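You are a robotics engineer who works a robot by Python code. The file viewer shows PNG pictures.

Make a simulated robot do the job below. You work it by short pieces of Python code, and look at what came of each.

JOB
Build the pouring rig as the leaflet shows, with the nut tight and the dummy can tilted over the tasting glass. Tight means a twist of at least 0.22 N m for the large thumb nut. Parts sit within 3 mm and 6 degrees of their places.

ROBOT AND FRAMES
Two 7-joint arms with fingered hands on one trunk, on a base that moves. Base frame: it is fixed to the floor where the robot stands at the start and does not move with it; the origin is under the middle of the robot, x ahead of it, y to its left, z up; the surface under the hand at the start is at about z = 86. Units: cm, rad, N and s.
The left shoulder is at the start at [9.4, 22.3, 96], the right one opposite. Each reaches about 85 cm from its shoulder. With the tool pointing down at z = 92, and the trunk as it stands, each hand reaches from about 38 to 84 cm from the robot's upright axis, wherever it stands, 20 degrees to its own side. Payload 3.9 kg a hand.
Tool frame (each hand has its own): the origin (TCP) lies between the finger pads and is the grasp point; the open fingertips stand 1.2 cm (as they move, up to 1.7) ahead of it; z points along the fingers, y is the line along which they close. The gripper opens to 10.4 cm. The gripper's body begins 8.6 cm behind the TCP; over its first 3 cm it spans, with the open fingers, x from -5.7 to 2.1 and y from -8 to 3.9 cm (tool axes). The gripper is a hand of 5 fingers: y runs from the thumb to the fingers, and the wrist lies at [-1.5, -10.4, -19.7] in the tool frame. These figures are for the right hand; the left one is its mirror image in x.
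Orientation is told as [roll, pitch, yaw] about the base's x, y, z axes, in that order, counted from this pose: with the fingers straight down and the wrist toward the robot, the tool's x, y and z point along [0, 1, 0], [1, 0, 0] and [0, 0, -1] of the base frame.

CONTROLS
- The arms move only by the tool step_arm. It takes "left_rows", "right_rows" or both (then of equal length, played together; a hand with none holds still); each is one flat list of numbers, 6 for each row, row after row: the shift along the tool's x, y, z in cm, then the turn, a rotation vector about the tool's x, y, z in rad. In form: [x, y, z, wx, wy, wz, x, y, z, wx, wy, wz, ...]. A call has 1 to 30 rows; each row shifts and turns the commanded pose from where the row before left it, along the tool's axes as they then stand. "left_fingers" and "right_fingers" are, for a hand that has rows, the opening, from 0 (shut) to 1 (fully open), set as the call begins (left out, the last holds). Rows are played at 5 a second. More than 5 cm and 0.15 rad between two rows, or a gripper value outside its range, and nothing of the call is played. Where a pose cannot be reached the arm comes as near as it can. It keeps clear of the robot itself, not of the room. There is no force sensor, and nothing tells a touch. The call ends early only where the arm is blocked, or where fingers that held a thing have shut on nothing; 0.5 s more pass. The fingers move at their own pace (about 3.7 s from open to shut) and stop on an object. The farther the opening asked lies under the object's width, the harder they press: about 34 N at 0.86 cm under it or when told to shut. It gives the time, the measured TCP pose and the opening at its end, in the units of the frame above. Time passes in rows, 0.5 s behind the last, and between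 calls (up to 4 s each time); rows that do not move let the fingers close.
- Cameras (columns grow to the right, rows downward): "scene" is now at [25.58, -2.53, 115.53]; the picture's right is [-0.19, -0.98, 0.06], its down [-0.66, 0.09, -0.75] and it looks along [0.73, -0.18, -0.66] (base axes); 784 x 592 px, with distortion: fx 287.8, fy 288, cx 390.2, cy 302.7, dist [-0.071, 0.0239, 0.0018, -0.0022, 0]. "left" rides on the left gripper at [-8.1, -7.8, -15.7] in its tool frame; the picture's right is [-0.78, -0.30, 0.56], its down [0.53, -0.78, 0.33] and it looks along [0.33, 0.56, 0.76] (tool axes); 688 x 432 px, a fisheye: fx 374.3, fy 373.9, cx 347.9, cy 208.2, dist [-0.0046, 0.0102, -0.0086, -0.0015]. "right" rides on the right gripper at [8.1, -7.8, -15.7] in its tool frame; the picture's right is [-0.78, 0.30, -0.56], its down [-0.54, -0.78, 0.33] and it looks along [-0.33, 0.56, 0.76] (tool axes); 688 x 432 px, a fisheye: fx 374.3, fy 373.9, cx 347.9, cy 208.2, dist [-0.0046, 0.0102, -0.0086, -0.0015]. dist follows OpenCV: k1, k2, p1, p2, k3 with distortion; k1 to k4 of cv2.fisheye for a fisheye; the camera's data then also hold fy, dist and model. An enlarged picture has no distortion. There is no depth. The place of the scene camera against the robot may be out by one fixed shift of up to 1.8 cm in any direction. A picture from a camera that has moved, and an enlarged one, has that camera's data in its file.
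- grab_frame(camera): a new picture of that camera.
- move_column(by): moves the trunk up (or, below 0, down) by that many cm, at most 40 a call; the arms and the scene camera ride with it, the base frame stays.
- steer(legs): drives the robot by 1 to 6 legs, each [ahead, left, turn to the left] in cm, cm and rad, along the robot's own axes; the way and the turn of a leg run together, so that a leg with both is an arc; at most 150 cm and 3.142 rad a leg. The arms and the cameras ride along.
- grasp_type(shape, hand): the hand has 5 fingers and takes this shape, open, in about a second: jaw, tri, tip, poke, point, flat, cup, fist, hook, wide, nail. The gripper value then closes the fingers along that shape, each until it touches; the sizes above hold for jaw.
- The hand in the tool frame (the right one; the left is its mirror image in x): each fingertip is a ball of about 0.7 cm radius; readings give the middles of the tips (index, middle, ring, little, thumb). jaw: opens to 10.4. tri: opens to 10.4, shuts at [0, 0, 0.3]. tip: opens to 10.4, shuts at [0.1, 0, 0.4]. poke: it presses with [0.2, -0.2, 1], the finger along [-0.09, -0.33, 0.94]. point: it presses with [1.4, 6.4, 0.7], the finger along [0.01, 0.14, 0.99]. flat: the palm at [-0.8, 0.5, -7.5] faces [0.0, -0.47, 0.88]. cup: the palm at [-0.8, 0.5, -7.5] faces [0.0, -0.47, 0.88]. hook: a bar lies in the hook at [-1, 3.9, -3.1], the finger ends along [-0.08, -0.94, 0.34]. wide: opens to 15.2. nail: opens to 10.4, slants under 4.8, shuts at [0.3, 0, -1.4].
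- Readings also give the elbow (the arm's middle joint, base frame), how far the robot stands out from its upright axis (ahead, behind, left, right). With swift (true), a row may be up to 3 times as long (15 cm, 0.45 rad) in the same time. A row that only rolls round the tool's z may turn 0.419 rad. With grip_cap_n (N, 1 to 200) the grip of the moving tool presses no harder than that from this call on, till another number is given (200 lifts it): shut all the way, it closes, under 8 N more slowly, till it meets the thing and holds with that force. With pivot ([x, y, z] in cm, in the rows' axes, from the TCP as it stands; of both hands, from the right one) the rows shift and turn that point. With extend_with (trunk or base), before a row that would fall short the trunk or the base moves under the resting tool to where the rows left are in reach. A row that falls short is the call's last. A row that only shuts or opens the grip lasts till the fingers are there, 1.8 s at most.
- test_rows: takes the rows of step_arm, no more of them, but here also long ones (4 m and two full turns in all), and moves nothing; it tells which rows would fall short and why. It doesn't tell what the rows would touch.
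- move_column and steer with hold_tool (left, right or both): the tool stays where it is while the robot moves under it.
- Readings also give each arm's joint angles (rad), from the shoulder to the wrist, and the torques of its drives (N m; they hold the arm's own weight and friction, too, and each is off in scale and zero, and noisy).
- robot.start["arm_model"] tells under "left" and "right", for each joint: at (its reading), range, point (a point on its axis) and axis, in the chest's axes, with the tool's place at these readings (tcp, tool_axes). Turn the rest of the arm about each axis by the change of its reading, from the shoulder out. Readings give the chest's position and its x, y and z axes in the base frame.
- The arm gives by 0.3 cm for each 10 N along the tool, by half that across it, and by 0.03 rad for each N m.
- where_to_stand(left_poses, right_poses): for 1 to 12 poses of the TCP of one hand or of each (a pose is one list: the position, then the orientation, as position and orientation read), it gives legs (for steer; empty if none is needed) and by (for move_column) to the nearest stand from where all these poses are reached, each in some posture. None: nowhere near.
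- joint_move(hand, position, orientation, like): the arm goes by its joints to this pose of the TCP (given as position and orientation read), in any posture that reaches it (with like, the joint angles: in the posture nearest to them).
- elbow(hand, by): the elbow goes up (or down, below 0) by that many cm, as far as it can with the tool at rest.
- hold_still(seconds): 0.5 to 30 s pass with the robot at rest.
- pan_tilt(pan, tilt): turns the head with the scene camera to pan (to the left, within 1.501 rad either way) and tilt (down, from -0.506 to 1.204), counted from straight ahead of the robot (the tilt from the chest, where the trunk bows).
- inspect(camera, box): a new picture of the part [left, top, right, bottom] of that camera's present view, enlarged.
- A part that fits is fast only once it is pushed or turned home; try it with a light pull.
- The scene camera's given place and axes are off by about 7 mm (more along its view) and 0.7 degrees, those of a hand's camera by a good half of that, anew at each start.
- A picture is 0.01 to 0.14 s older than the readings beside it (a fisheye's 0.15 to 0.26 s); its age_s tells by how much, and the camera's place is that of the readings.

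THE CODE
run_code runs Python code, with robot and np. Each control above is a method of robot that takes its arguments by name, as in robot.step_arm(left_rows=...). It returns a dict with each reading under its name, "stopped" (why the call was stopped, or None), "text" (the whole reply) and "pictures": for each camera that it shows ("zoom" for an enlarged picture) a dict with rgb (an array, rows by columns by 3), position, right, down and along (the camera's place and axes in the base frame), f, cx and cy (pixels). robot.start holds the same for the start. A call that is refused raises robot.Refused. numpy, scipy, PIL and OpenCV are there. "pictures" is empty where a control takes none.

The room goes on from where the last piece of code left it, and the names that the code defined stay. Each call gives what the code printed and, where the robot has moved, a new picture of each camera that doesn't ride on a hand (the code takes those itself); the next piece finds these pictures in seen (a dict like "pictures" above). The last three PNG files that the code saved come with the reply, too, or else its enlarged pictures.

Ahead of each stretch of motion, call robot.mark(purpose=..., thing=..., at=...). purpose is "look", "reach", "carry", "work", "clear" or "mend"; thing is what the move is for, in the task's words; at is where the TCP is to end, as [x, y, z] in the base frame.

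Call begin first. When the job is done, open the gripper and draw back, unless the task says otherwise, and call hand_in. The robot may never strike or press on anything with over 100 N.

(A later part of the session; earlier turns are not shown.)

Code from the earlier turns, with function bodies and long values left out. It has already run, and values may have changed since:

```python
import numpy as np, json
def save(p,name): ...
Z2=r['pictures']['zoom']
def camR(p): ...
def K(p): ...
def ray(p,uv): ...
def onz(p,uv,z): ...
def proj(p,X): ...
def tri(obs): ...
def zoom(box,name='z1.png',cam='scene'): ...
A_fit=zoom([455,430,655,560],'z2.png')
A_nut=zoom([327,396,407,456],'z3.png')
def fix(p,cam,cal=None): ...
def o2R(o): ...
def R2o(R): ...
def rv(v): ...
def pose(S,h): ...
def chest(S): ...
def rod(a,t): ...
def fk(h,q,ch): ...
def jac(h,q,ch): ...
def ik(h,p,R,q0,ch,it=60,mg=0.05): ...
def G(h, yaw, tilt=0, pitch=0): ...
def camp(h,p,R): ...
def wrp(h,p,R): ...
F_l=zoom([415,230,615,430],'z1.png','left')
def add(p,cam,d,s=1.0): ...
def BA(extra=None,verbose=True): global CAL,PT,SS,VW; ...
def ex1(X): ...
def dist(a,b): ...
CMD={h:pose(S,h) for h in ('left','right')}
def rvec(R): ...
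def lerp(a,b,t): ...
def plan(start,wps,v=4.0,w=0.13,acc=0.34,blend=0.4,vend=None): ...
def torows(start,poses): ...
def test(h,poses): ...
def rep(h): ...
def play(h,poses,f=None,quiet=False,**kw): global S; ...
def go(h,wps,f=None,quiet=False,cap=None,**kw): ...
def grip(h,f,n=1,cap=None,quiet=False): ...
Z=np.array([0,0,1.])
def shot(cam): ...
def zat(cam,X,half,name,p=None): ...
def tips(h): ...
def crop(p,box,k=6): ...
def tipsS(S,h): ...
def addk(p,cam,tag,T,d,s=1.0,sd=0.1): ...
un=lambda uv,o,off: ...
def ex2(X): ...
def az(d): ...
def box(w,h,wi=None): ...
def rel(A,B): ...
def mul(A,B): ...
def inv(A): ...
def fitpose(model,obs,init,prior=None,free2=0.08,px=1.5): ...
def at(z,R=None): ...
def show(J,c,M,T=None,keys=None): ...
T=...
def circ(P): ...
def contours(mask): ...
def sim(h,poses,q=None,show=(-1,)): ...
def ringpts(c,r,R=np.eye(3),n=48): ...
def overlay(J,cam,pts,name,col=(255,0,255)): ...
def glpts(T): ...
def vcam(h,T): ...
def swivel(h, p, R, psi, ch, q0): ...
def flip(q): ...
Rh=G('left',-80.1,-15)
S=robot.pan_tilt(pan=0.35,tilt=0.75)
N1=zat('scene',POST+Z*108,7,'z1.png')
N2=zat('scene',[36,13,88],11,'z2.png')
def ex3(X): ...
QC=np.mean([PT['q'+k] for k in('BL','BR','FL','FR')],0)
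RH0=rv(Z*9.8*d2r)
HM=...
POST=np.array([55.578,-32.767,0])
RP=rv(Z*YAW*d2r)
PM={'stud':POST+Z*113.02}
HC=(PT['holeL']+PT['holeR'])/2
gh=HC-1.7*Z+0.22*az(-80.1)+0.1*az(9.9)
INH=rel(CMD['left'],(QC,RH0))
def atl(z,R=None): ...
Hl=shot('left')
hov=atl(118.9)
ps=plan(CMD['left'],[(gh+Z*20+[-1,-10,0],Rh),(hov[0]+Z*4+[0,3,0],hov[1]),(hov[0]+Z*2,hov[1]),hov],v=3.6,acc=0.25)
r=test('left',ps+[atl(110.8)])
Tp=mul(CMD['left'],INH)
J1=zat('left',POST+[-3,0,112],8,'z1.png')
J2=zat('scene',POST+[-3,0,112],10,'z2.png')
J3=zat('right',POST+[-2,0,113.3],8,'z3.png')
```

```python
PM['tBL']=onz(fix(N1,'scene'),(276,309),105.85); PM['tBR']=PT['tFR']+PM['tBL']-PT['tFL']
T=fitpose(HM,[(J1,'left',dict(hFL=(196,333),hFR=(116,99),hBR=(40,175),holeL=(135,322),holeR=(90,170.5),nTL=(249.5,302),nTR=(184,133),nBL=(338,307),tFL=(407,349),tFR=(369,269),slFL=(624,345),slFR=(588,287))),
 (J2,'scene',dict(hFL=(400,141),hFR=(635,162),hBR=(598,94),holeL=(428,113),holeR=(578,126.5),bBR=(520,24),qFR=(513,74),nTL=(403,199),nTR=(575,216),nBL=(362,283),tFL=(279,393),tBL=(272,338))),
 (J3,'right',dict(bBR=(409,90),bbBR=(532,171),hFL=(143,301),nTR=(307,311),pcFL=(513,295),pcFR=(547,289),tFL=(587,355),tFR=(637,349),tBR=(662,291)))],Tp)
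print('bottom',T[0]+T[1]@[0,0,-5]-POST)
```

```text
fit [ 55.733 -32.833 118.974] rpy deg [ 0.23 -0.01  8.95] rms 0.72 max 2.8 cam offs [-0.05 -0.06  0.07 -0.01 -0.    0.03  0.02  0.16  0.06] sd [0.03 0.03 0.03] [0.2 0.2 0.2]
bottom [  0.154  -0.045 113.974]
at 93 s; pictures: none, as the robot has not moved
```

```python
INH=rel(CMD['left'],T)
go('left',[atl(117.5),atl(114.4)],v=0.8,acc=0.5); print(S['left_fingertips'])
Tp=mul(CMD['left'],INH)
J3=zat('right',POST+[-2,0,110],7,'z3.png')
J2=zat('scene',POST+[-3,0,109],10,'z2.png')
for J,c in ((J2,'scene'),(J3,'right')): print(c); show(J,c,HM,Tp); show(J,c,{**PM,**PT},None,['stud','tFL','tFR'])
```

```text
left t 95.1 pos [ 51.82 -33.43 112.62] err [ 0.022  0.07  -0.131] rot err [6. 1. 5.] w 4.5 stopped None
  q [1.473, 0.253, -0.955, 1.831, 1.304, -1.532, -0.038] tq [15.24, -0.46, 7.22, 1.22, -0.51, 1.13, 0.19] elbow [43.81, 1.51, 115.36]
[[-0.82, 3.2, 0.41], [0.87, 3.14, 0.45], [2.5, -0.43, -6.66], [3.73, -0.6, -7.12], [0.01, -3.54, 0.3]]
scene
{'hFL': (372, 204), 'hFR': (592, 227), 'hBL': (352, 133), 'hBR': (563, 154), 'holeL': (398, 174), 'holeR': (540, 188), 'bBL': (362, 63), 'bBR': (494, 75), 'qBL': (397, 83), 'qBR': (469, 89), 'qFL': (410, 124), 'qFR': (485, 131), 'nTL': (375, 255), 'nTR': (538, 273), 'nBL': (340, 325), 'hbFL': (312, 333), 'bbBR': (431, 193)}
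{'stud': (423, 142), 'tFL': (309, 327), 'tFR': (399, 338)}
right
{'hFL': (122, 348), 'hFR': (271, 327), 'hBL': (211, 227), 'hBR': (354, 198), 'holeL': (189, 285), 'holeR': (284, 269), 'bBL': (328, 100), 'bBR': (421, 75), 'qBL': (330, 121), 'qBR': (380, 109), 'qFL': (283, 187), 'qFR': (335, 176), 'nTL': (211, 375), 'nTR': (323, 362), 'nBL': (319, 413), 'hbFL': (333, 415), 'bbBR': (558, 163)}
{'stud': (377, 174), 'tFL': (514, 332), 'tFR': (581, 324)}
at 95 s; pictures: scene, z3.png, z2.png
```

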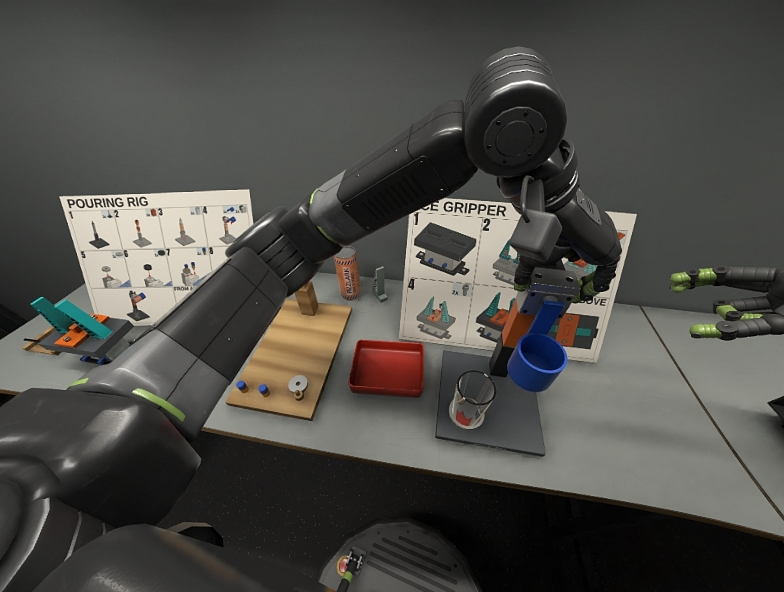

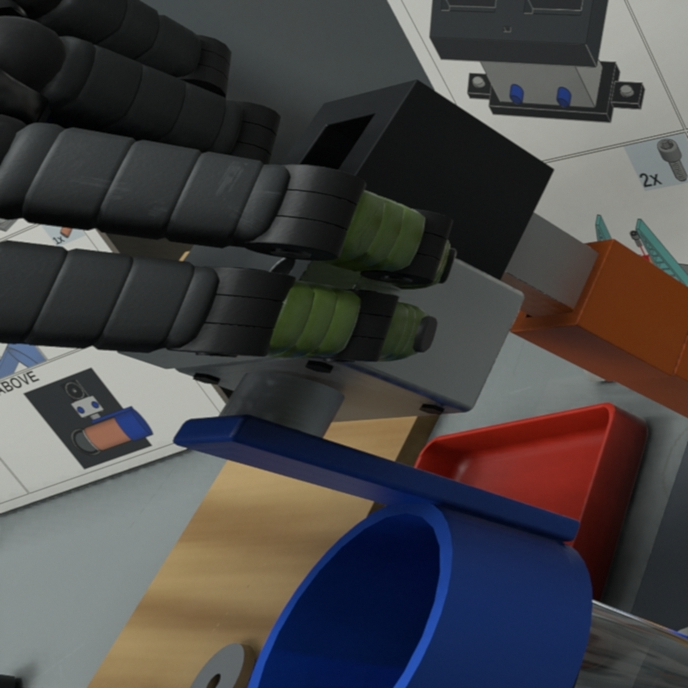

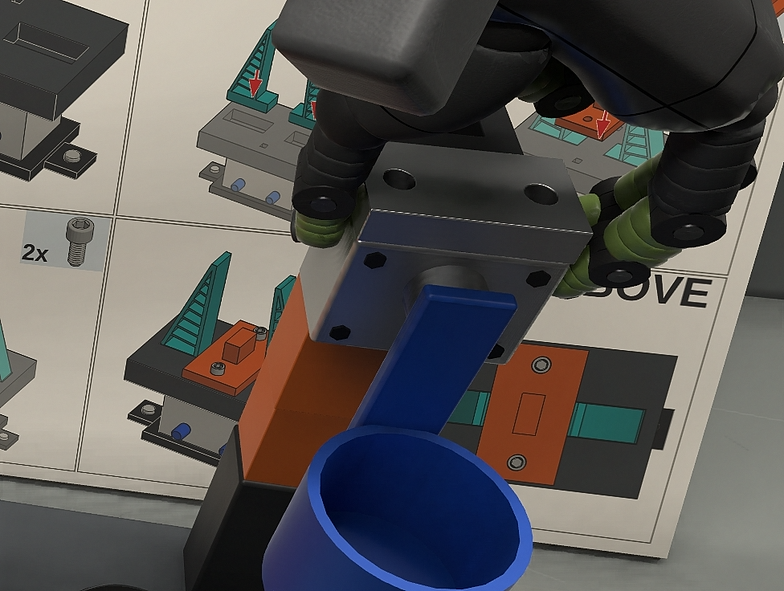

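```python
go('left',[atl(110.8)],v=1.2,acc=0.5,vend=0.3)
Tp=(POST+Z*110.85,RP)
J3=zat('right',POST+[-2,0,108],7,'z3.png')
J2=zat('scene',POST+[-3,0,106],10,'z2.png')
for J,c in ((J2,'scene'),(J3,'right')): print(c); show(J,c,HM,Tp); show(J,c,{**PM,**PT},None,['stud','tFL','tFR'])
def blob(p,cam,mask,z,n=2):
    for cc in contours(mask)[:n]: print('  ',circ(onz(fix(p,cam),cc[:,0,:],z)))
im=N2['rgb'].astype(float); yy,xx=np.mgrid[:im.shape[0],:im.shape[1]]
print('washer'); blob(N2,'scene',(im[...,0]-im[...,2]<25)&(np.hypot(xx-720,yy-286)<62)&(im[...,0]>90),87.96)
q=fix(A_fit,'scene')
print(circ(onz(q,[(490,215),(510,178),(550,170),(610,186),(665,228),(696,295),(685,335),(600,350),(540,315),(500,260)],87.96)),circ(onz(q,[(564,247),(578,233),(603,242),(615,264),(602,279),(576,270)],87.96)))
for z in (88.3,88.5): print('pegbase',circ(onz(q,[(626,368),(640,343),(715,375),(731,410),(715,437),(680,436),(640,405)],z)))
q=fix(A_nut,'scene')
for z in (87.6,87.9):
  print('nut',circ(onz(q,[(424,139),(483,162),(518,212),(517,281),(480,345),(414,390),(339,400),(276,374),(245,317),(252,249),(293,188),(355,149)],z)),circ(onz(q,[(347,268),(360,241),(390,231),(418,258),(405,286),(375,297)],z)))
for z in (86.2,86.4,86.6): print('nutlow',circ(onz(q,[(537,331),(499,396),(436,442),(364,452),(301,425)],z)))
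```

```text
left t 96.5 pos [ 51.85 -33.3  109.22] err [0.052 0.2   0.069] rot err [ 4. -1.  3.] w 4.5 stopped None
  q [1.405, 0.278, -0.99, 1.871, 1.25, -1.487, -0.044] tq [13.01, -1.86, 4.91, 0.96, -0.19, 0.86, 0.23] elbow [43.68, 2.49, 113.01]
scene
{'hFL': (363, 227), 'hFR': (578, 251), 'hBL': (347, 151), 'hBR': (553, 174), 'holeL': (390, 194), 'holeR': (530, 210), 'bBL': (359, 76), 'bBR': (489, 88), 'qBL': (392, 97), 'qBR': (464, 104), 'qFL': (404, 140), 'qFR': (478, 149), 'nTL': (368, 274), 'nTR': (528, 292), 'nBL': (336, 338), 'hbFL': (309, 345), 'bbBR': (430, 198)}
{'stud': (460, 66), 'tFL': (340, 261), 'tFR': (435, 273)}
right
{'hFL': (182, 380), 'hFR': (341, 363), 'hBL': (258, 255), 'hBR': (410, 232), 'holeL': (243, 316), 'holeR': (345, 303), 'bBL': (364, 123), 'bBR': (462, 102), 'qBL': (369, 147), 'qBR': (422, 136), 'qFL': (329, 216), 'qFR': (384, 207), 'nTL': (264, 404), 'nTR': (383, 394), 'nBL': (362, 439), 'hbFL': (371, 440), 'bbBR': (588, 182)}
{'stud': (306, 135), 'tFL': (455, 307), 'tFR': (527, 298)}
washer
   (array([39.744,  2.9  ]), np.float64(1.730230207386356), np.float64(0.10817763529008531))
   (array([39.702,  2.882]), np.float64(0.45999057058303355), np.float64(0.01014787204662251))
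(array([39.693,  2.871]), np.float64(1.8408383055113267), np.float64(0.036887969679692205)) (array([39.712,  2.869]), np.float64(0.46664752339786003), np.float64(0.01997583121075338))
pegbase (array([37.653,  1.397]), np.float64(0.8179550692251815), np.float64(0.02361933203406159))
pegbase (array([37.551,  1.44 ]), np.float64(0.8120919509882983), np.float64(0.023450028191323663))
nut (array([34.228, 25.284]), np.float64(1.7017649544592515), np.float64(0.006126066010153891)) (array([34.237, 25.295]), np.float64(0.4358917097149892), np.float64(0.007246299216408994))
nut (array([34.114, 25.096]), np.float64(1.6839153391903892), np.float64(0.006061810414155275)) (array([34.123, 25.107]), np.float64(0.4313196921195348), np.float64(0.007170293624215835))
nutlow (array([34.351, 25.483]), np.float64(1.722312423319115), np.float64(0.00886840048910982))
nutlow (array([34.277, 25.362]), np.float64(1.7108309942254478), np.float64(0.008809281185314391))
nutlow (array([34.204, 25.242]), np.float64(1.6993495651329436), np.float64(0.008750161881521362))
at 97 s; pictures: scene, z3.png, z2.png
```

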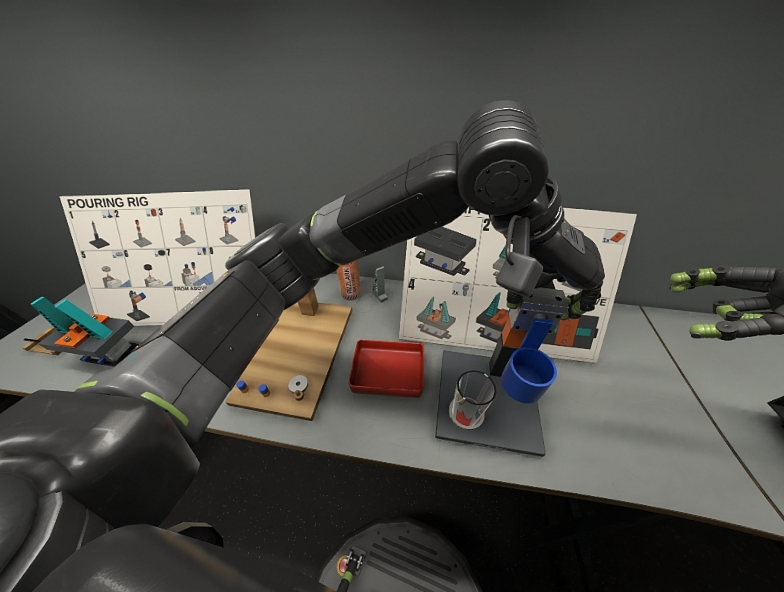

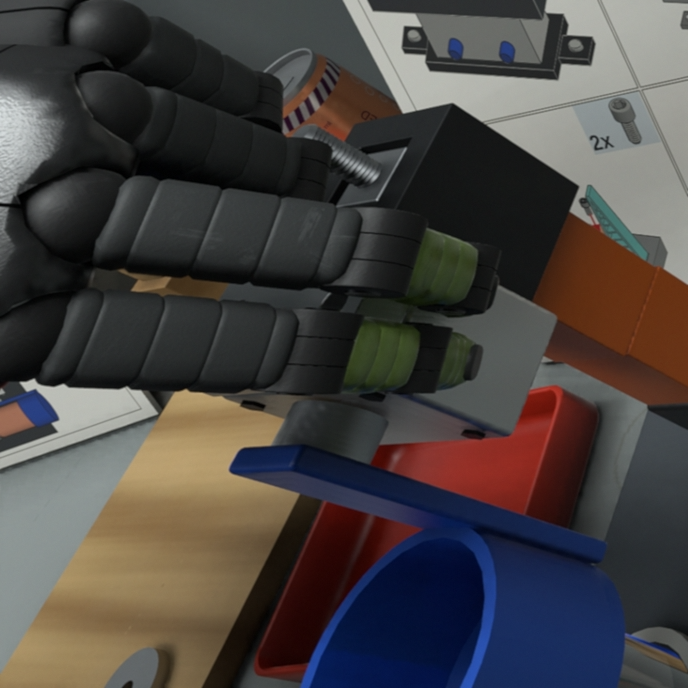

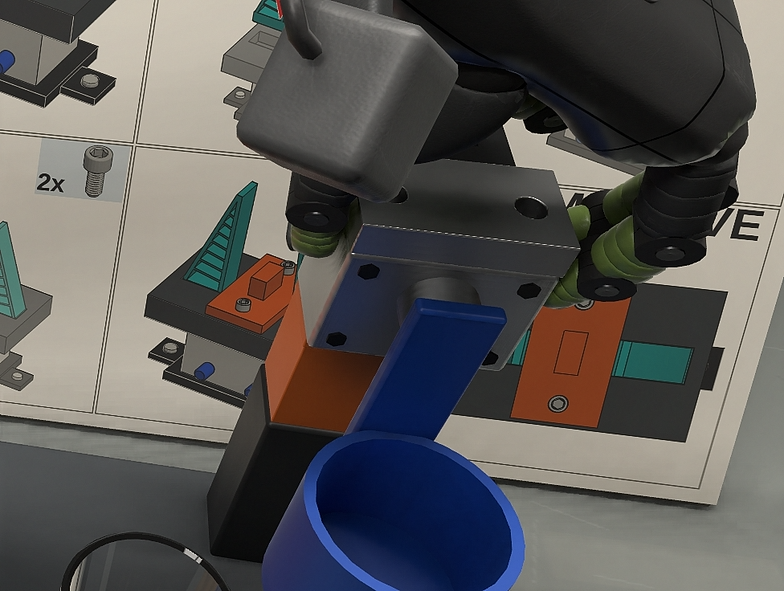

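```python
WA=np.array([39.70,2.88,87.96]); Rw=G('left',-55,0)
p0,Rr=CMD['left']
pre=WA+Z*3.6
ps=plan(CMD['left'],[(p0+Z*10+[-0.5,0,0],Rr),(np.array([44,-10,112.]),lerp((p0,Rr),(p0,Rw),0.6)[1]),(pre+Z*8,Rw),(pre,Rw)],blend=0.35)
r=test('left',ps+[(WA+Z*0.5,Rw)]); assert r['text'].startswith('every row is in reach')
o=sim('left',ps+[(WA+Z*0.5,Rw)],show=(-6,-2,-1)); print([p.round(0).tolist() for p,R in ps[:9]])
```

```text
18 rows: every row is in reach
left fingertips at the last pose, as now bent (base frame): [[40.9, -0.2, 88.0], [42.3, 0.7, 88.0], [41.6, 4.6, 95.0], [42.5, 5.4, 95.5], [37.7, 5.7, 88.1]]
-6 q [ 0.45  1.75 -0.36  2.34  1.94 -0.88 -0.39] err 0.0 elbow [ 12.  27. 124.] wrist [ 36.   9. 122.]
-2 q [ 0.36  1.77 -0.72  2.29  1.81 -0.56 -0.56] err 0.0 elbow [ 12.  27. 124.] wrist [ 35.  12. 111.]
-1 q [ 0.31  1.71 -0.75  2.26  1.71 -0.52 -0.54] err 0.0 elbow [ 13.  28. 122.] wrist [ 35.  12. 108.]
[[52.0, -34.0, 110.0], [52.0, -34.0, 113.0], [51.0, -33.0, 117.0], [50.0, -30.0, 118.0], [49.0, -26.0, 117.0], [48.0, -22.0, 116.0], [47.0, -19.0, 115.0], [46.0, -15.0, 113.0], [45.0, -12.0, 112.0]]
at 97 s; pictures: scene
```

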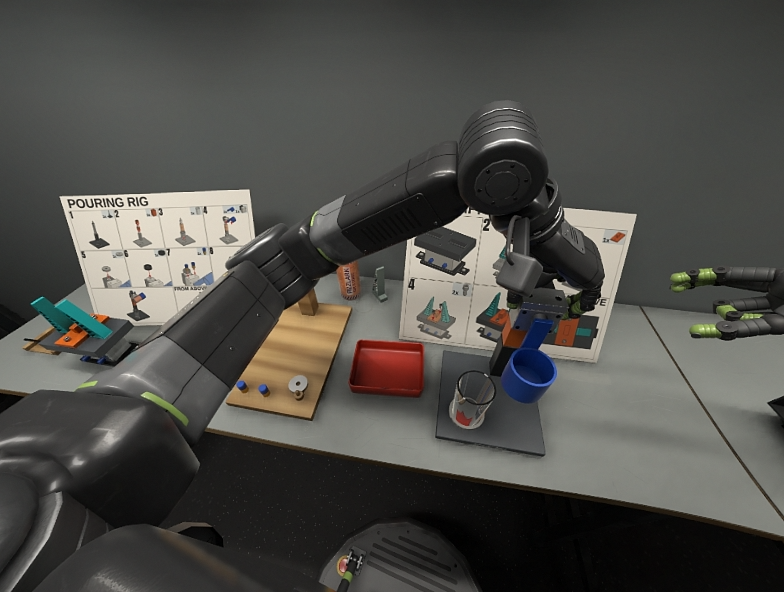

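```python
NU=np.array([34.2,25.25,87.65])
def coarse(ps,k=2): return ps[k-1::k]+([ps[-1]] if len(ps)%k else [])
Rwp=G('left',-75,0)
back=plan((WA+Z*.5,Rw),[(WA+Z*14,Rw),(np.array([47,-14,117.]),Rwp),(POST+Z*118,Rwp),(POST+Z*114.5,Rwp)])
test('left',coarse(ps)+[(WA+Z*0.5,Rw)]+coarse(back))
o=sim('left',ps+[(WA+Z*0.5,Rw)]+back,show=(-12,-8,-4,-1))
Rn=G('left',-20,0)
seq=[(p0+Z*9,Rr),(np.array([44,-10,112.]),Rw),(WA+Z*10,Rw),(WA+Z*.5,Rw),(WA+Z*12,Rw),(np.array([47,-14,117.]),Rwp),(POST+Z*118,Rwp),(POST+Z*112,Rwp),(POST+Z*118,Rwp),(NU+Z*12,Rn),(NU,Rn),(NU+Z*12,Rn),(np.array([47,-10,117.]),Rn),(POST+Z*117,G('left',0,0))]
test('left',seq)
```

```text
19 rows: every row is in reach
left fingertips at the last pose, as now bent (base frame): [[55.7, -36.1, 114.1], [57.3, -35.7, 114.1], [57.9, -31.8, 121.1], [59.1, -31.4, 121.6], [54.7, -29.4, 114.2]]
-12 q [ 0.64  1.28 -0.18  2.27  1.81 -1.43 -0.19] err 0.02 elbow [ 19.  26. 112.] wrist [ 38.   8. 126.]
-8 q [ 1.32  0.71 -0.58  2.    1.73 -1.74 -0.02] err 0.0 elbow [ 37.  15. 113.] wrist [ 45.  -3. 135.]
-4 q [ 1.51  0.3  -0.79  1.63  1.53 -1.68 -0.03] err 0.0 elbow [ 43.   3. 117.] wrist [ 52. -17. 137.]
-1 q [ 1.49  0.19 -0.87  1.51  1.44 -1.59 -0.07] err 0.0 elbow [ 44.  -0. 116.] wrist [ 54. -22. 134.]
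14 rows: every row is in reach
left fingertips at the last pose, as now bent (base frame): [[58.8, -33.6, 116.6], [58.8, -31.9, 116.6], [55.2, -30.3, 123.6], [55.1, -29.1, 124.1], [52.1, -32.8, 116.7]]
at 97 s; pictures: scene
```

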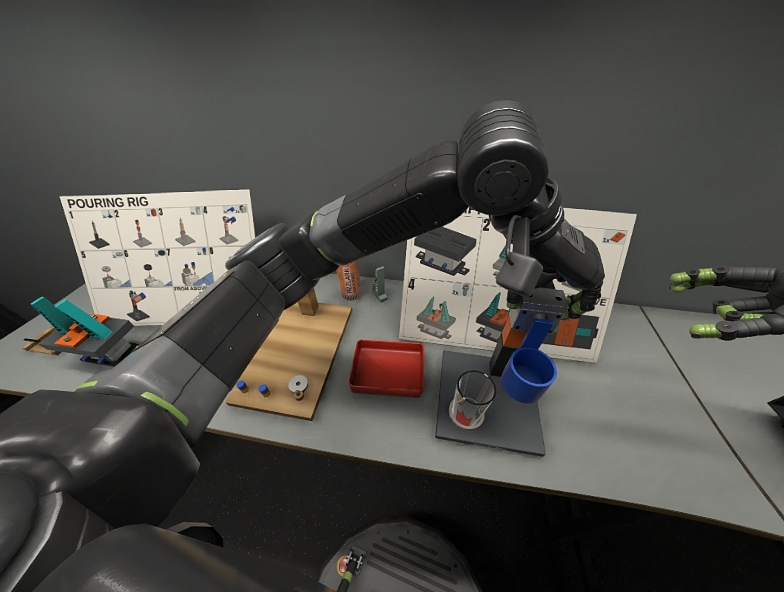

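```python
robot.mark(purpose='clear',thing='head with can holder',at=[float(x) for x in p0+Z*8])
grip('left',0.72,1,quiet=True)
robot.mark(purpose='reach',thing='washer',at=[float(x) for x in WA+Z*0.55])
play('left',ps); print(S['left_fingertips'])
S_W=dict(S)
Hl=shot('left'); O1=zat('left',WA+Z*1.5,6,'z1.png',Hl)
O2=zat('scene',WA+Z*1.5,6,'z2.png')
O3=zat('scene',POST+[-4,0,107],9,'z3.png')
overlay(O1,'left',[ringpts(WA,1.82),ringpts(WA,.46,n=12),tips('left')],'z1.png'); overlay(O2,'scene',[ringpts(WA,1.82),ringpts(WA,.46,n=12),tips('left')],'z2.png')
show(O3,'scene',HM,(POST+Z*110.85,RP)); show(O3,'scene',PM)
```

```text
left t 102.4 pos [39.75  2.86 91.66] err [ 0.05 -0.02  0.1 ] rot err [ 2.  0. -4.] w 7.61 stopped None
  q [0.452, 1.747, -0.792, 2.292, 1.789, -0.597, -0.543] tq [3.28, 10.37, 5.38, 0.69, 0.07, 0.62, 0.24] elbow [11.47, 27.4, 122.91]
[[-0.74, 4.56, 0.42], [0.85, 4.52, 0.34], [2.45, -0.66, -5.65], [3.6, -0.79, -6.18], [-0.01, -4.65, 0.31]]
{'hFL': (350, 221), 'hFR': (582, 248), 'hBL': (332, 140), 'hBR': (554, 165), 'holeL': (380, 187), 'holeR': (530, 203), 'bBL': (345, 59), 'bBR': (485, 73), 'qBL': (381, 81), 'qBR': (458, 89), 'qFL': (394, 128), 'qFR': (473, 137), 'nTL': (355, 272), 'nTR': (527, 292), 'nBL': (320, 342), 'hbFL': (291, 349), 'bbBR': (421, 191)}
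{'stud': (454, 49), 'pcBL': (381, 92), 'ptBL': (392, 90), 'pcBR': (452, 100), 'ptBR': (450, 96), 'pcFR': (465, 143), 'ptFR': (460, 131), 'pcFL': (392, 135), 'ptFL': (401, 124), 'tBL': (313, 192), 'tBR': (410, 203)}
at 102 s; pictures: scene, z3.png, z1.png, z2.png
```

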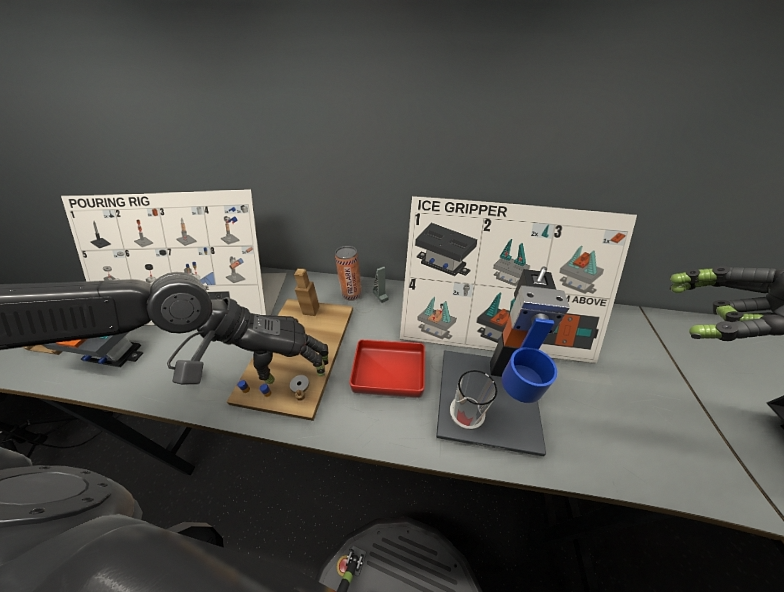

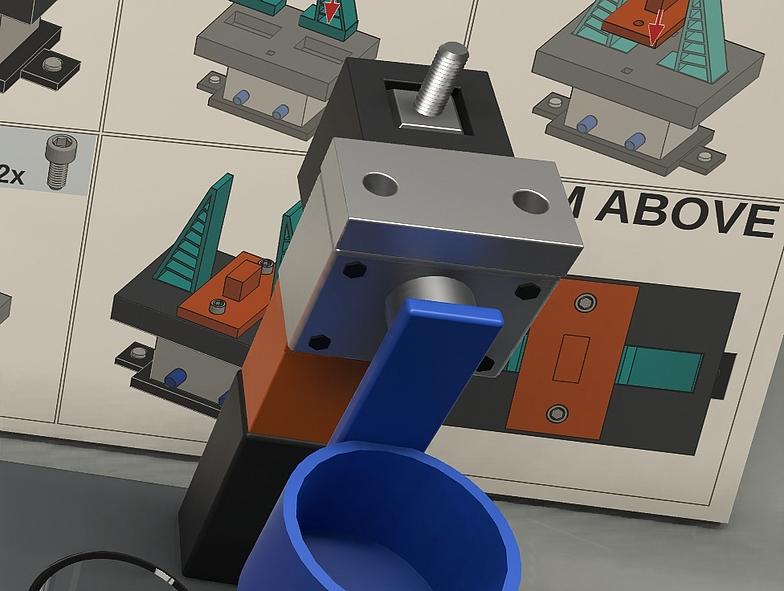

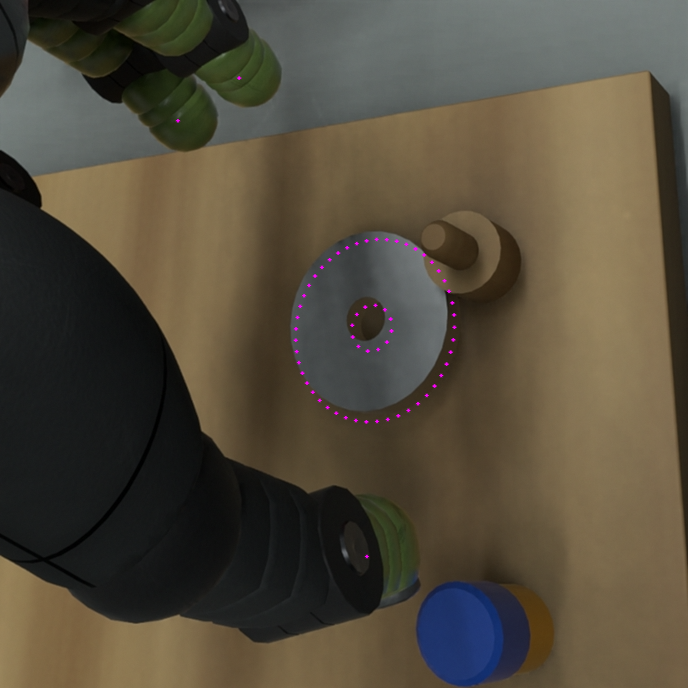

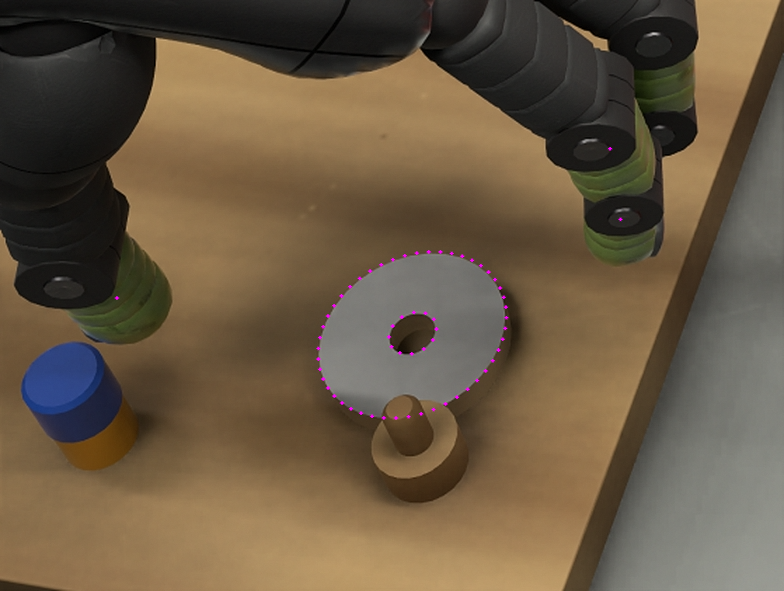

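```python
add(O1,'left',dict(washer=(366.5,319),peg=(433,236),boardFR=(650,71),fit2=(456,635)))
add(O2,'scene',dict(washer=(413,333.5),peg=(399,408),fit2=(62,378)))
add(Z2,'scene',dict(boardFR=(741,299))); add(F_l,'left',dict(boardFR=(621,625)))
add(O3,'scene',dict(stud=(454,49),ptFL=(402,124),ptFR=(460,130)))
addk(O1,'left','O',tipsS(S_W,'left'),{0:(249,75),1:(185,119)},3)
BA(ex3,['board','fit','washer','peg','stud','nut'])
```

```text
rms 0.74 worst [('plFL', 'scene', 0, 3.9), ('stud', 'right', 26, 3.2), ('s1d', 'scene', 90, 2.4), ('s1d', 'right', 135, 1.8), ('plBL', 'scene', 2, 1.8)]
scene [-0.568  0.123  0.097] [1.031 0.903 1.954] sd [0.074 0.184 0.106] [0.978 1.075 0.917]
left [ 0.194  0.255 -0.503] [ 1.759 -2.277  3.705] sd [0.068 0.072 0.095] [1.904 1.756 1.665]
right [ 0.515  0.16  -0.624] [-4.806  4.387 -1.014] sd [0.071 0.065 0.084] [1.357 1.344 1.407]
shift [-0.167 -0.062 -0.726] stand [[ 0.067  0.026 -0.   ]] [0.049 0.064 0.001]
boardBL [59.356 18.886 87.418] [0.08 0.06 0.08]
boardBR [62.289  2.192 87.436] [0.07 0.05 0.08]
boardFR [34.81  -2.616 87.425] [0.07 0.06 0.13]
fit1 [35.258 12.146 89.775] [0.07 0.07 0.1 ]
fit2 [36.067  7.718 89.761] [0.07 0.06 0.1 ]
nut [34.249 25.207 87.717] [0.11 0.17 0.23]
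peg [37.665  1.384 89.644] [0.06 0.05 0.08]
stud [ 55.629 -32.749 113.054] [0.06 0.05 0.05]
washer [39.722  2.856 88.045] [0.07 0.05 0.09]
at 102 s; pictures: none, as the robot has not moved
```

```python
WA=np.array([39.76,2.82,88.02])
gw=np.r_[WA[:2],88.5]+0.1*az(-55)-0.05*az(35)
robot.mark(purpose='reach',thing='washer',at=[float(x) for x in gw])
assert not go('left',[(gw,Rw)],f=0.46,v=0.8,acc=0.34)
grip('left',0,2,cap=9); print(S['left_fingertips'])
O1=zat('left',WA+Z*.5,4.5,'z1.png')
O2=zat('scene',WA+Z*.5,5,'z2.png')
overlay(O1,'left',[ringpts(WA,1.82),ringpts(WA,.46,n=12)],'z1.png'); overlay(O2,'scene',[ringpts(WA,1.82),ringpts(WA,.46,n=12)],'z2.png')
```

```text
left t 103.9 pos [39.72  2.65 88.59] err [-0.056 -0.059  0.09 ] rot err [-1.  1. -4.] w 4.78 stopped None
  q [0.403, 1.689, -0.829, 2.262, 1.693, -0.552, -0.524] tq [3.31, 10.59, 3.68, 0.94, -0.09, 0.52, 0.12] elbow [12.26, 27.99, 121.08]
left t 105.7 pos [39.75  2.65 88.63] err [-0.026 -0.059  0.13 ] rot err [ 1. -1. -1.] w 2.58 stopped None
  q [0.405, 1.689, -0.827, 2.262, 1.693, -0.552, -0.524] tq [2.84, 10.69, 3.6, 0.97, -0.06, 0.36, 0.09] elbow [12.45, 27.5, 121.23]
[[-0.9, 1.78, 0.38], [0.79, 1.85, 0.41], [2.39, -0.68, -6.03], [3.57, -0.71, -6.6], [0.02, -2.38, 0.3]]
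at 106 s; pictures: scene, z1.png, z2.png
```

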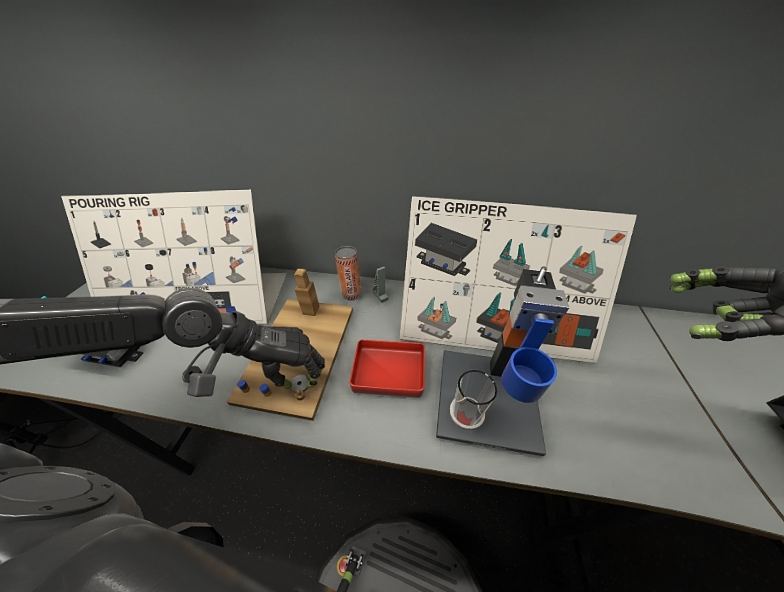

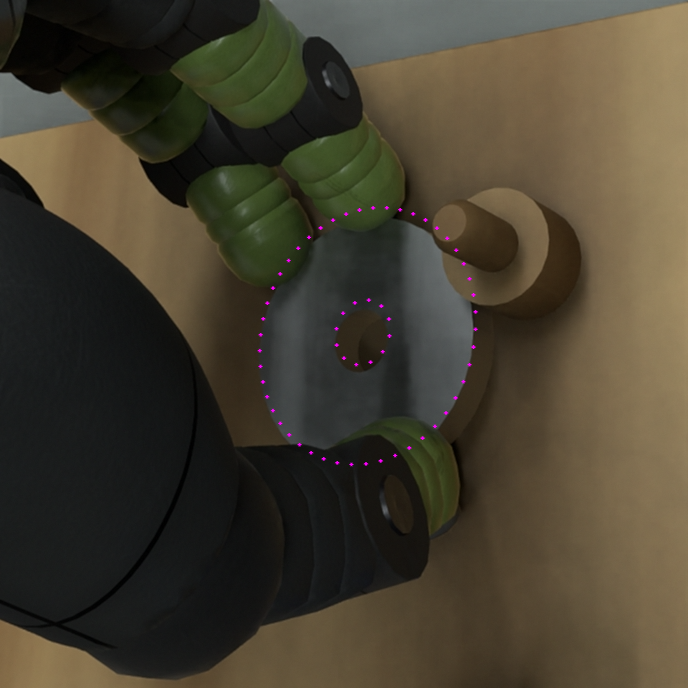

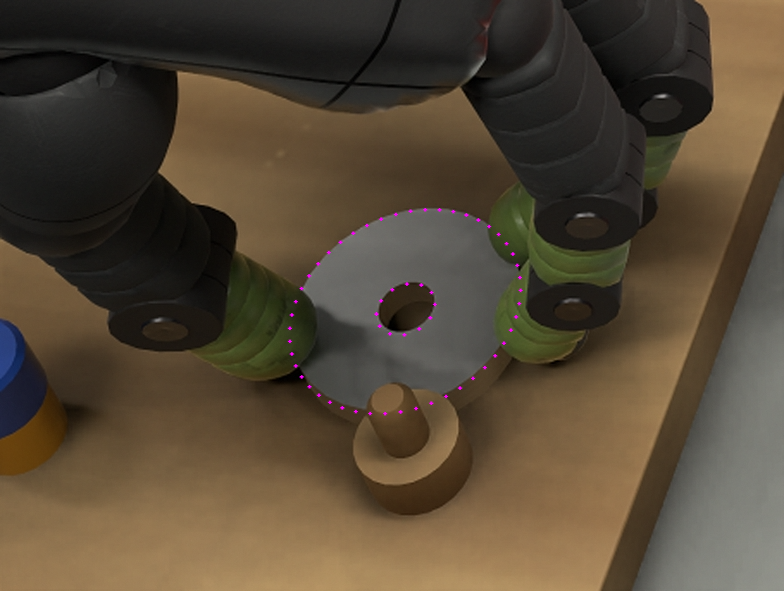

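```python
INH=rel(CMD['left'],(WA,np.eye(3)))
robot.mark(purpose='carry',thing='washer',at=[55.6,-32.8,112.0])
go('left',[(gw+Z*2.6+0.2*az(35),Rw)],v=0.8,acc=0.5); print(S['left_fingertips'])
Tp=mul(CMD['left'],INH)
O1=zat('left',Tp[0],4.5,'z1.png')
O2=zat('scene',Tp[0]-Z,5,'z2.png')
def wpts(T): return [ringpts(T[0],1.82,T[1]),ringpts(T[0],.46,T[1],n=12),ringpts(T[0]-0.6*T[1][:,2],1.82,T[1],n=24)]
overlay(O1,'left',wpts(Tp),'z1.png'); overlay(O2,'scene',wpts(Tp),'z2.png')
```

```text
t: 107.2
left_position: [39.96, 2.77, 91.05]
left_orientation: [0.002, 0.001, -0.963]
left_grip_width: 0.8
left_shape: tri
left_fingertips: [[-0.9, 1.0, 0.41], [0.88, 1.2, 0.45], [2.43, -0.66, -5.49], [3.64, -0.76, -6.25], [0.03, -1.44, 0.26]]
left_joint angles: [0.442, 1.731, -0.792, 2.283, 1.765, -0.595, -0.531]
left_joint torques: [3.51, 9.8, 4.65, 0.93, 0.21, 0.68, 0.19]
left_elbow: [11.92, 27.12, 122.15]
right_position: [56.75, -51.96, 111.16]
right_orientation: [1.044, -0.003, -0.085]
right_grip_width: 8.24
right_shape: tri
right_fingertips: [[0.91, 4.82, 0.44], [-0.74, 4.83, 0.49], [-2.59, -0.69, -5.57], [-3.63, -0.75, -6.22], [-0.04, -4.91, 0.29]]
right_joint angles: [-0.745, 1.744, 0.737, 1.963, -0.824, 0.41, -2.628]
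right_joint torques: [9.16, 7.55, 5.46, -0.07, 0.09, -0.56, 0.09]
right_elbow: [17.66, -81.68, 122.01]
left joints allow a turn about the tool's z of: [3.316, -0.175]
trunk travel left (down, up): [-29.8, 9.3]
robot x, y, heading: [10.03, -27.23, -0.001]
stands out: [54.0, 36.9, 62.0, 61.3]
chest position: [7.74, -27.27, 118.41]
chest axes: [[0.9995, -0.0044, -0.0323], [0.0044, 1.0, 0.0], [0.0323, -0.0001, 0.9995]]
head pan, tilt: [0.351, 0.75]
stopped in row 5 (left hand): the held thing left the tool; the commanded pose is now the measured one
left t 107.2 pos [39.96  2.77 91.05] err [ 0.02  -0.054 -0.05 ] rot err [ 2. -1. -3.] w 0.8 stopped stopped in row 5 (left hand): the held thing left the tool; the commanded pose is now the measured one
  q [0.442, 1.731, -0.792, 2.283, 1.765, -0.595, -0.531] tq [3.51, 9.8, 4.65, 0.93, 0.21, 0.68, 0.19] elbow [11.92, 27.12, 122.15]
[[-0.9, 1.0, 0.41], [0.88, 1.2, 0.45], [2.43, -0.66, -5.49], [3.64, -0.76, -6.25], [0.03, -1.44, 0.26]]
at 107 s; pictures: scene, z1.png, z2.png
```

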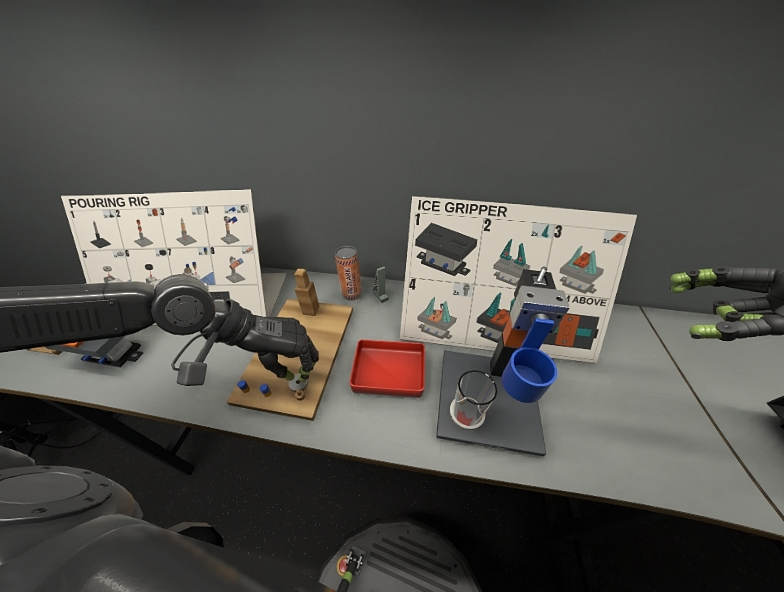

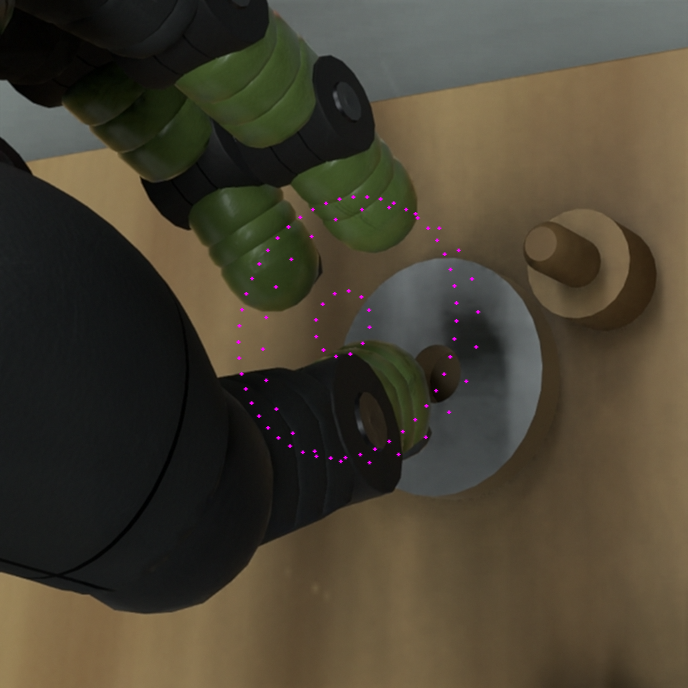

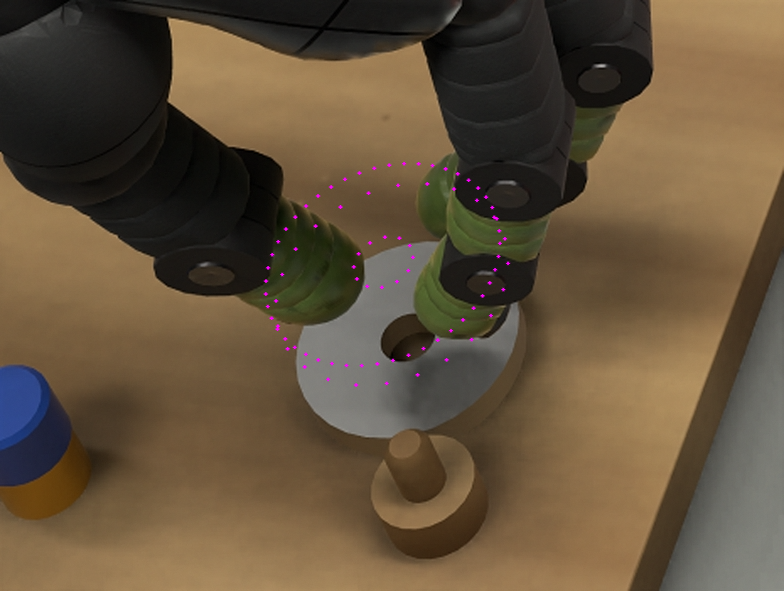

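```python
CMD['left']=pose(S,'left')
robot.mark(purpose='mend',thing='washer',at=[39.8,3.0,92.8])
go('left',[(np.array([39.8,3.0,92.8]),Rw)],v=1.5,acc=0.6,f=0.3,quiet=True)
S=robot.grasp_type(shape='nail',hand='left'); print(S['left_fingertips'],S['left_grip_width'])
grip('left',0.45,1); print(S['left_fingertips'])
O1=zat('left',WA+Z*3,5.5,'z1.png')
O2=zat('scene',WA+Z*3,6,'z2.png')
O3=zat('right',WA+Z*3,7,'z3.png')
overlay(O1,'left',wpts((WA,np.eye(3)))+[tips('left')],'z1.png'); overlay(O2,'scene',wpts((WA,np.eye(3)))+[tips('left')],'z2.png')
```

```text
[[-0.1, 5.69, 0.27], [0.91, -0.53, -4.35], [2.43, -0.66, -5.49], [3.64, -0.76, -6.25], [-0.02, -5.86, 0.2]] 9.61
left t 111.2 pos [39.76  3.   92.77] err [-0.04  0.   -0.03] rot err [ 4. -2. -4.] w 4.68 stopped None
  q [0.471, 1.77, -0.775, 2.297, 1.833, -0.618, -0.553] tq [3.81, 10.19, 4.88, 0.66, 0.18, 0.64, 0.2] elbow [11.01, 27.23, 123.41]
[[-0.11, 3.11, -1.39], [0.89, -0.44, -4.72], [2.43, -0.66, -5.49], [3.62, -0.78, -6.17], [-0.1, -3.13, -1.35]]
at 111 s; pictures: scene, z3.png, z1.png, z2.png
```

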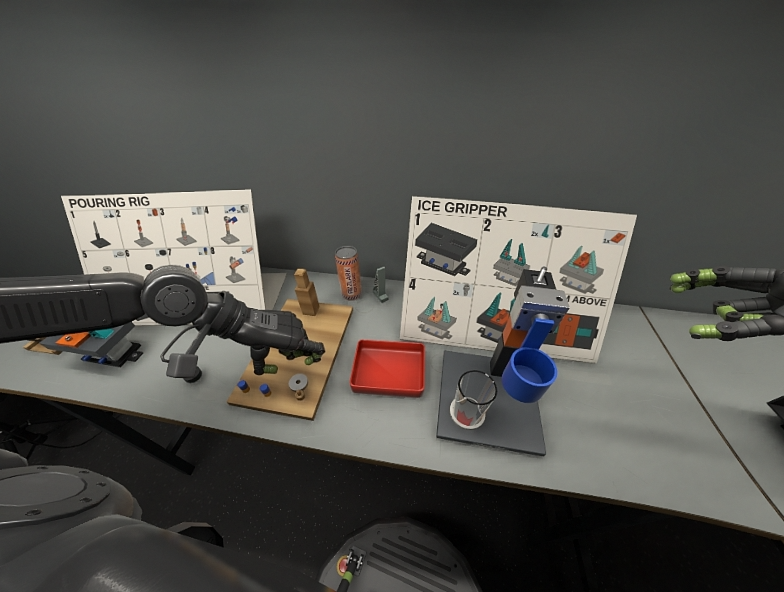

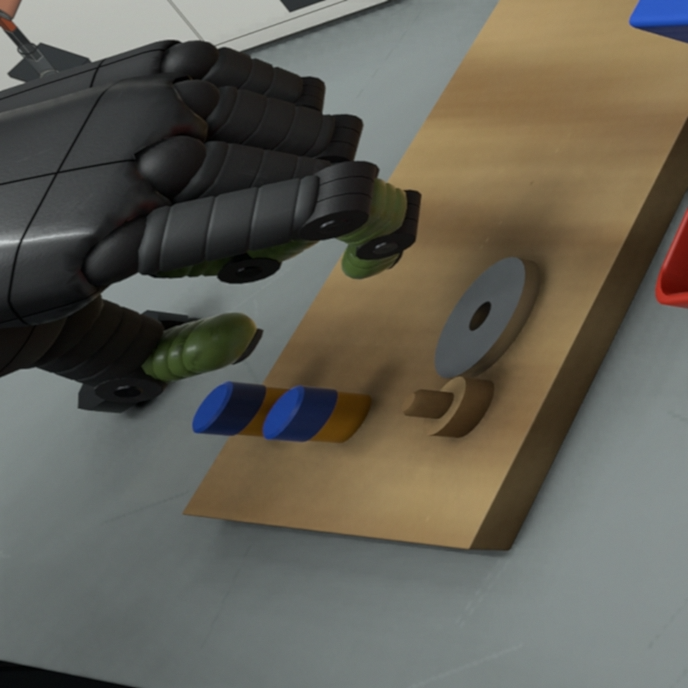

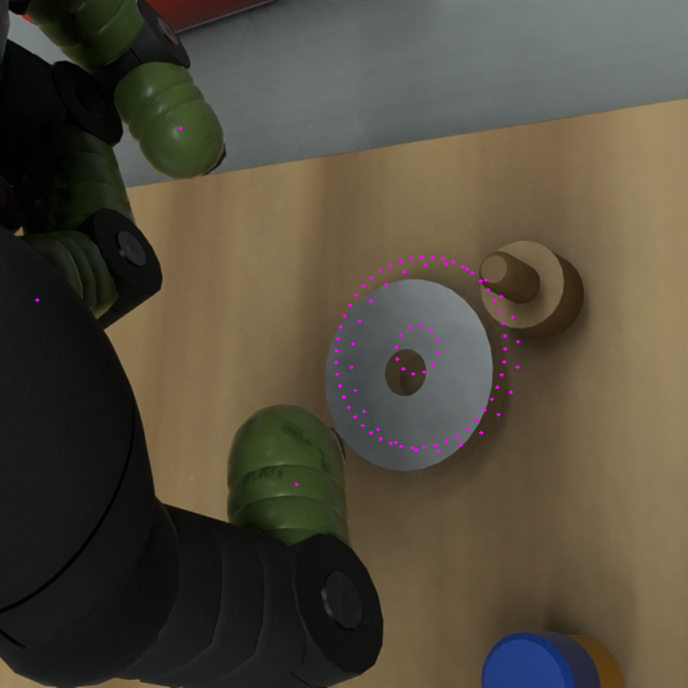

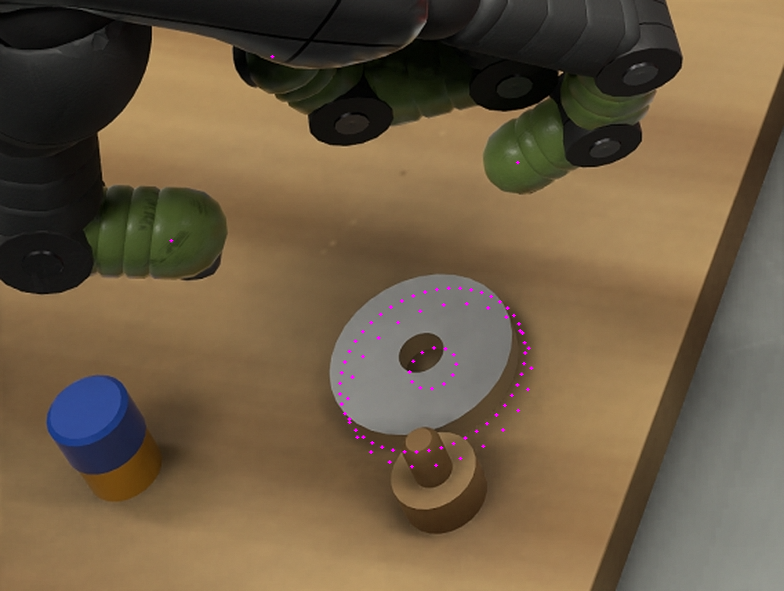

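```python
qs=[fix(O1,'left'),fix(O2,'scene'),fix(O3,'right')]
Tm=pose(S,'left')
for n,uvs in dict(washer=[(405.5,372.5),(421,353),(479.5,316)],peg=[(493,267),(419,441),(410,403)],index=[(181,133),(516,160),(360,260)],thumb=[(286,462),(186,232),(229,337)],ipaxle=[(343,600),(43,264),(127,391)],dip=[(177,42),(603,147),(387,248)],tnail=[(340,445),(214,271),(254,345)],inail=[(224,160),None,(396,262)]).items():
    X,e=tri([(q,uv) for q,uv in zip(qs,uvs) if uv]); print(n,X,'tool',Tm[1].T@(X-Tm[0]),np.round(e,0).tolist())
```

```text
washer [39.965  3.27  88.014] tool [ 0.303 -0.095  4.758] [[-2.0, -1.0], [-2.0, -1.0], [1.0, 1.0]]
peg [37.686  1.387 89.578] tool [-2.637  0.149  3.181] [[-1.0, -0.0], [-1.0, 0.0], [0.0, 0.0]]
index [41.333  0.436 94.292] tool [-0.163  3.    -1.528] [[-2.0, -4.0], [-6.0, 2.0], [3.0, -1.0]]
thumb [38.202  5.325 94.046] tool [ 0.051 -2.801 -1.27 ] [[-2.0, 5.0], [5.0, -1.0], [-2.0, 2.0]]
ipaxle [36.368  6.732 95.009] tool [-0.649 -5.004 -2.232] [[-4.0, 4.0], [3.0, -0.0], [-1.0, 2.0]]
dip [41.881 -1.112 94.515] tool [-0.595  4.584 -1.757] [[-11.0, -4.0], [-8.0, 7.0], [4.0, -0.0]]
tnail [38.02   4.947 93.251] tool [-0.317 -2.593 -0.477] [[-11.0, 3.0], [1.0, -2.0], [-0.0, 7.0]]
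inail [41.304  0.642 93.136] tool [-0.075  2.817 -0.372] [[-5.0, 1.0], [0.0, 3.0]]
at 111 s; pictures: none, as the robot has not moved
```

```python
WA=np.array([39.965,3.27,88.02]); Rw=G('left',-84,0,-2)
gw=np.r_[WA[:2],86.92]-0.17*az(-84)+0.08*az(6)
robot.mark(purpose='mend',thing='washer',at=[float(x) for x in gw])
go('left',[(gw+Z*3.6,Rw),(gw,Rw)],v=1.1,acc=0.5,vend=0.3,blend=0.3); print(S['left_fingertips'])
O1=zat('left',WA+Z*.5,5,'z1.png')
O2=zat('scene',WA+Z*.5,5.5,'z2.png')
O3=zat('right',WA+Z*1,5,'z3.png')
```

```text
left t 113.4 pos [39.86  3.5  86.95] err [-0.167  0.053  0.03 ] rot err [-2. -0. -3.] w 4.72 stopped None
  q [0.457, 1.492, -0.766, 2.065, 1.913, -0.977, -1.141] tq [5.12, 10.29, 5.27, 1.42, 0.42, 0.38, 0.21] elbow [14.96, 27.33, 115.35]
[[-0.11, 3.11, -1.39], [0.89, -0.44, -4.72], [2.43, -0.66, -5.49], [3.62, -0.78, -6.17], [-0.09, -3.08, -1.56]]
at 113 s; pictures: scene, z1.png, z2.png, z3.png
```

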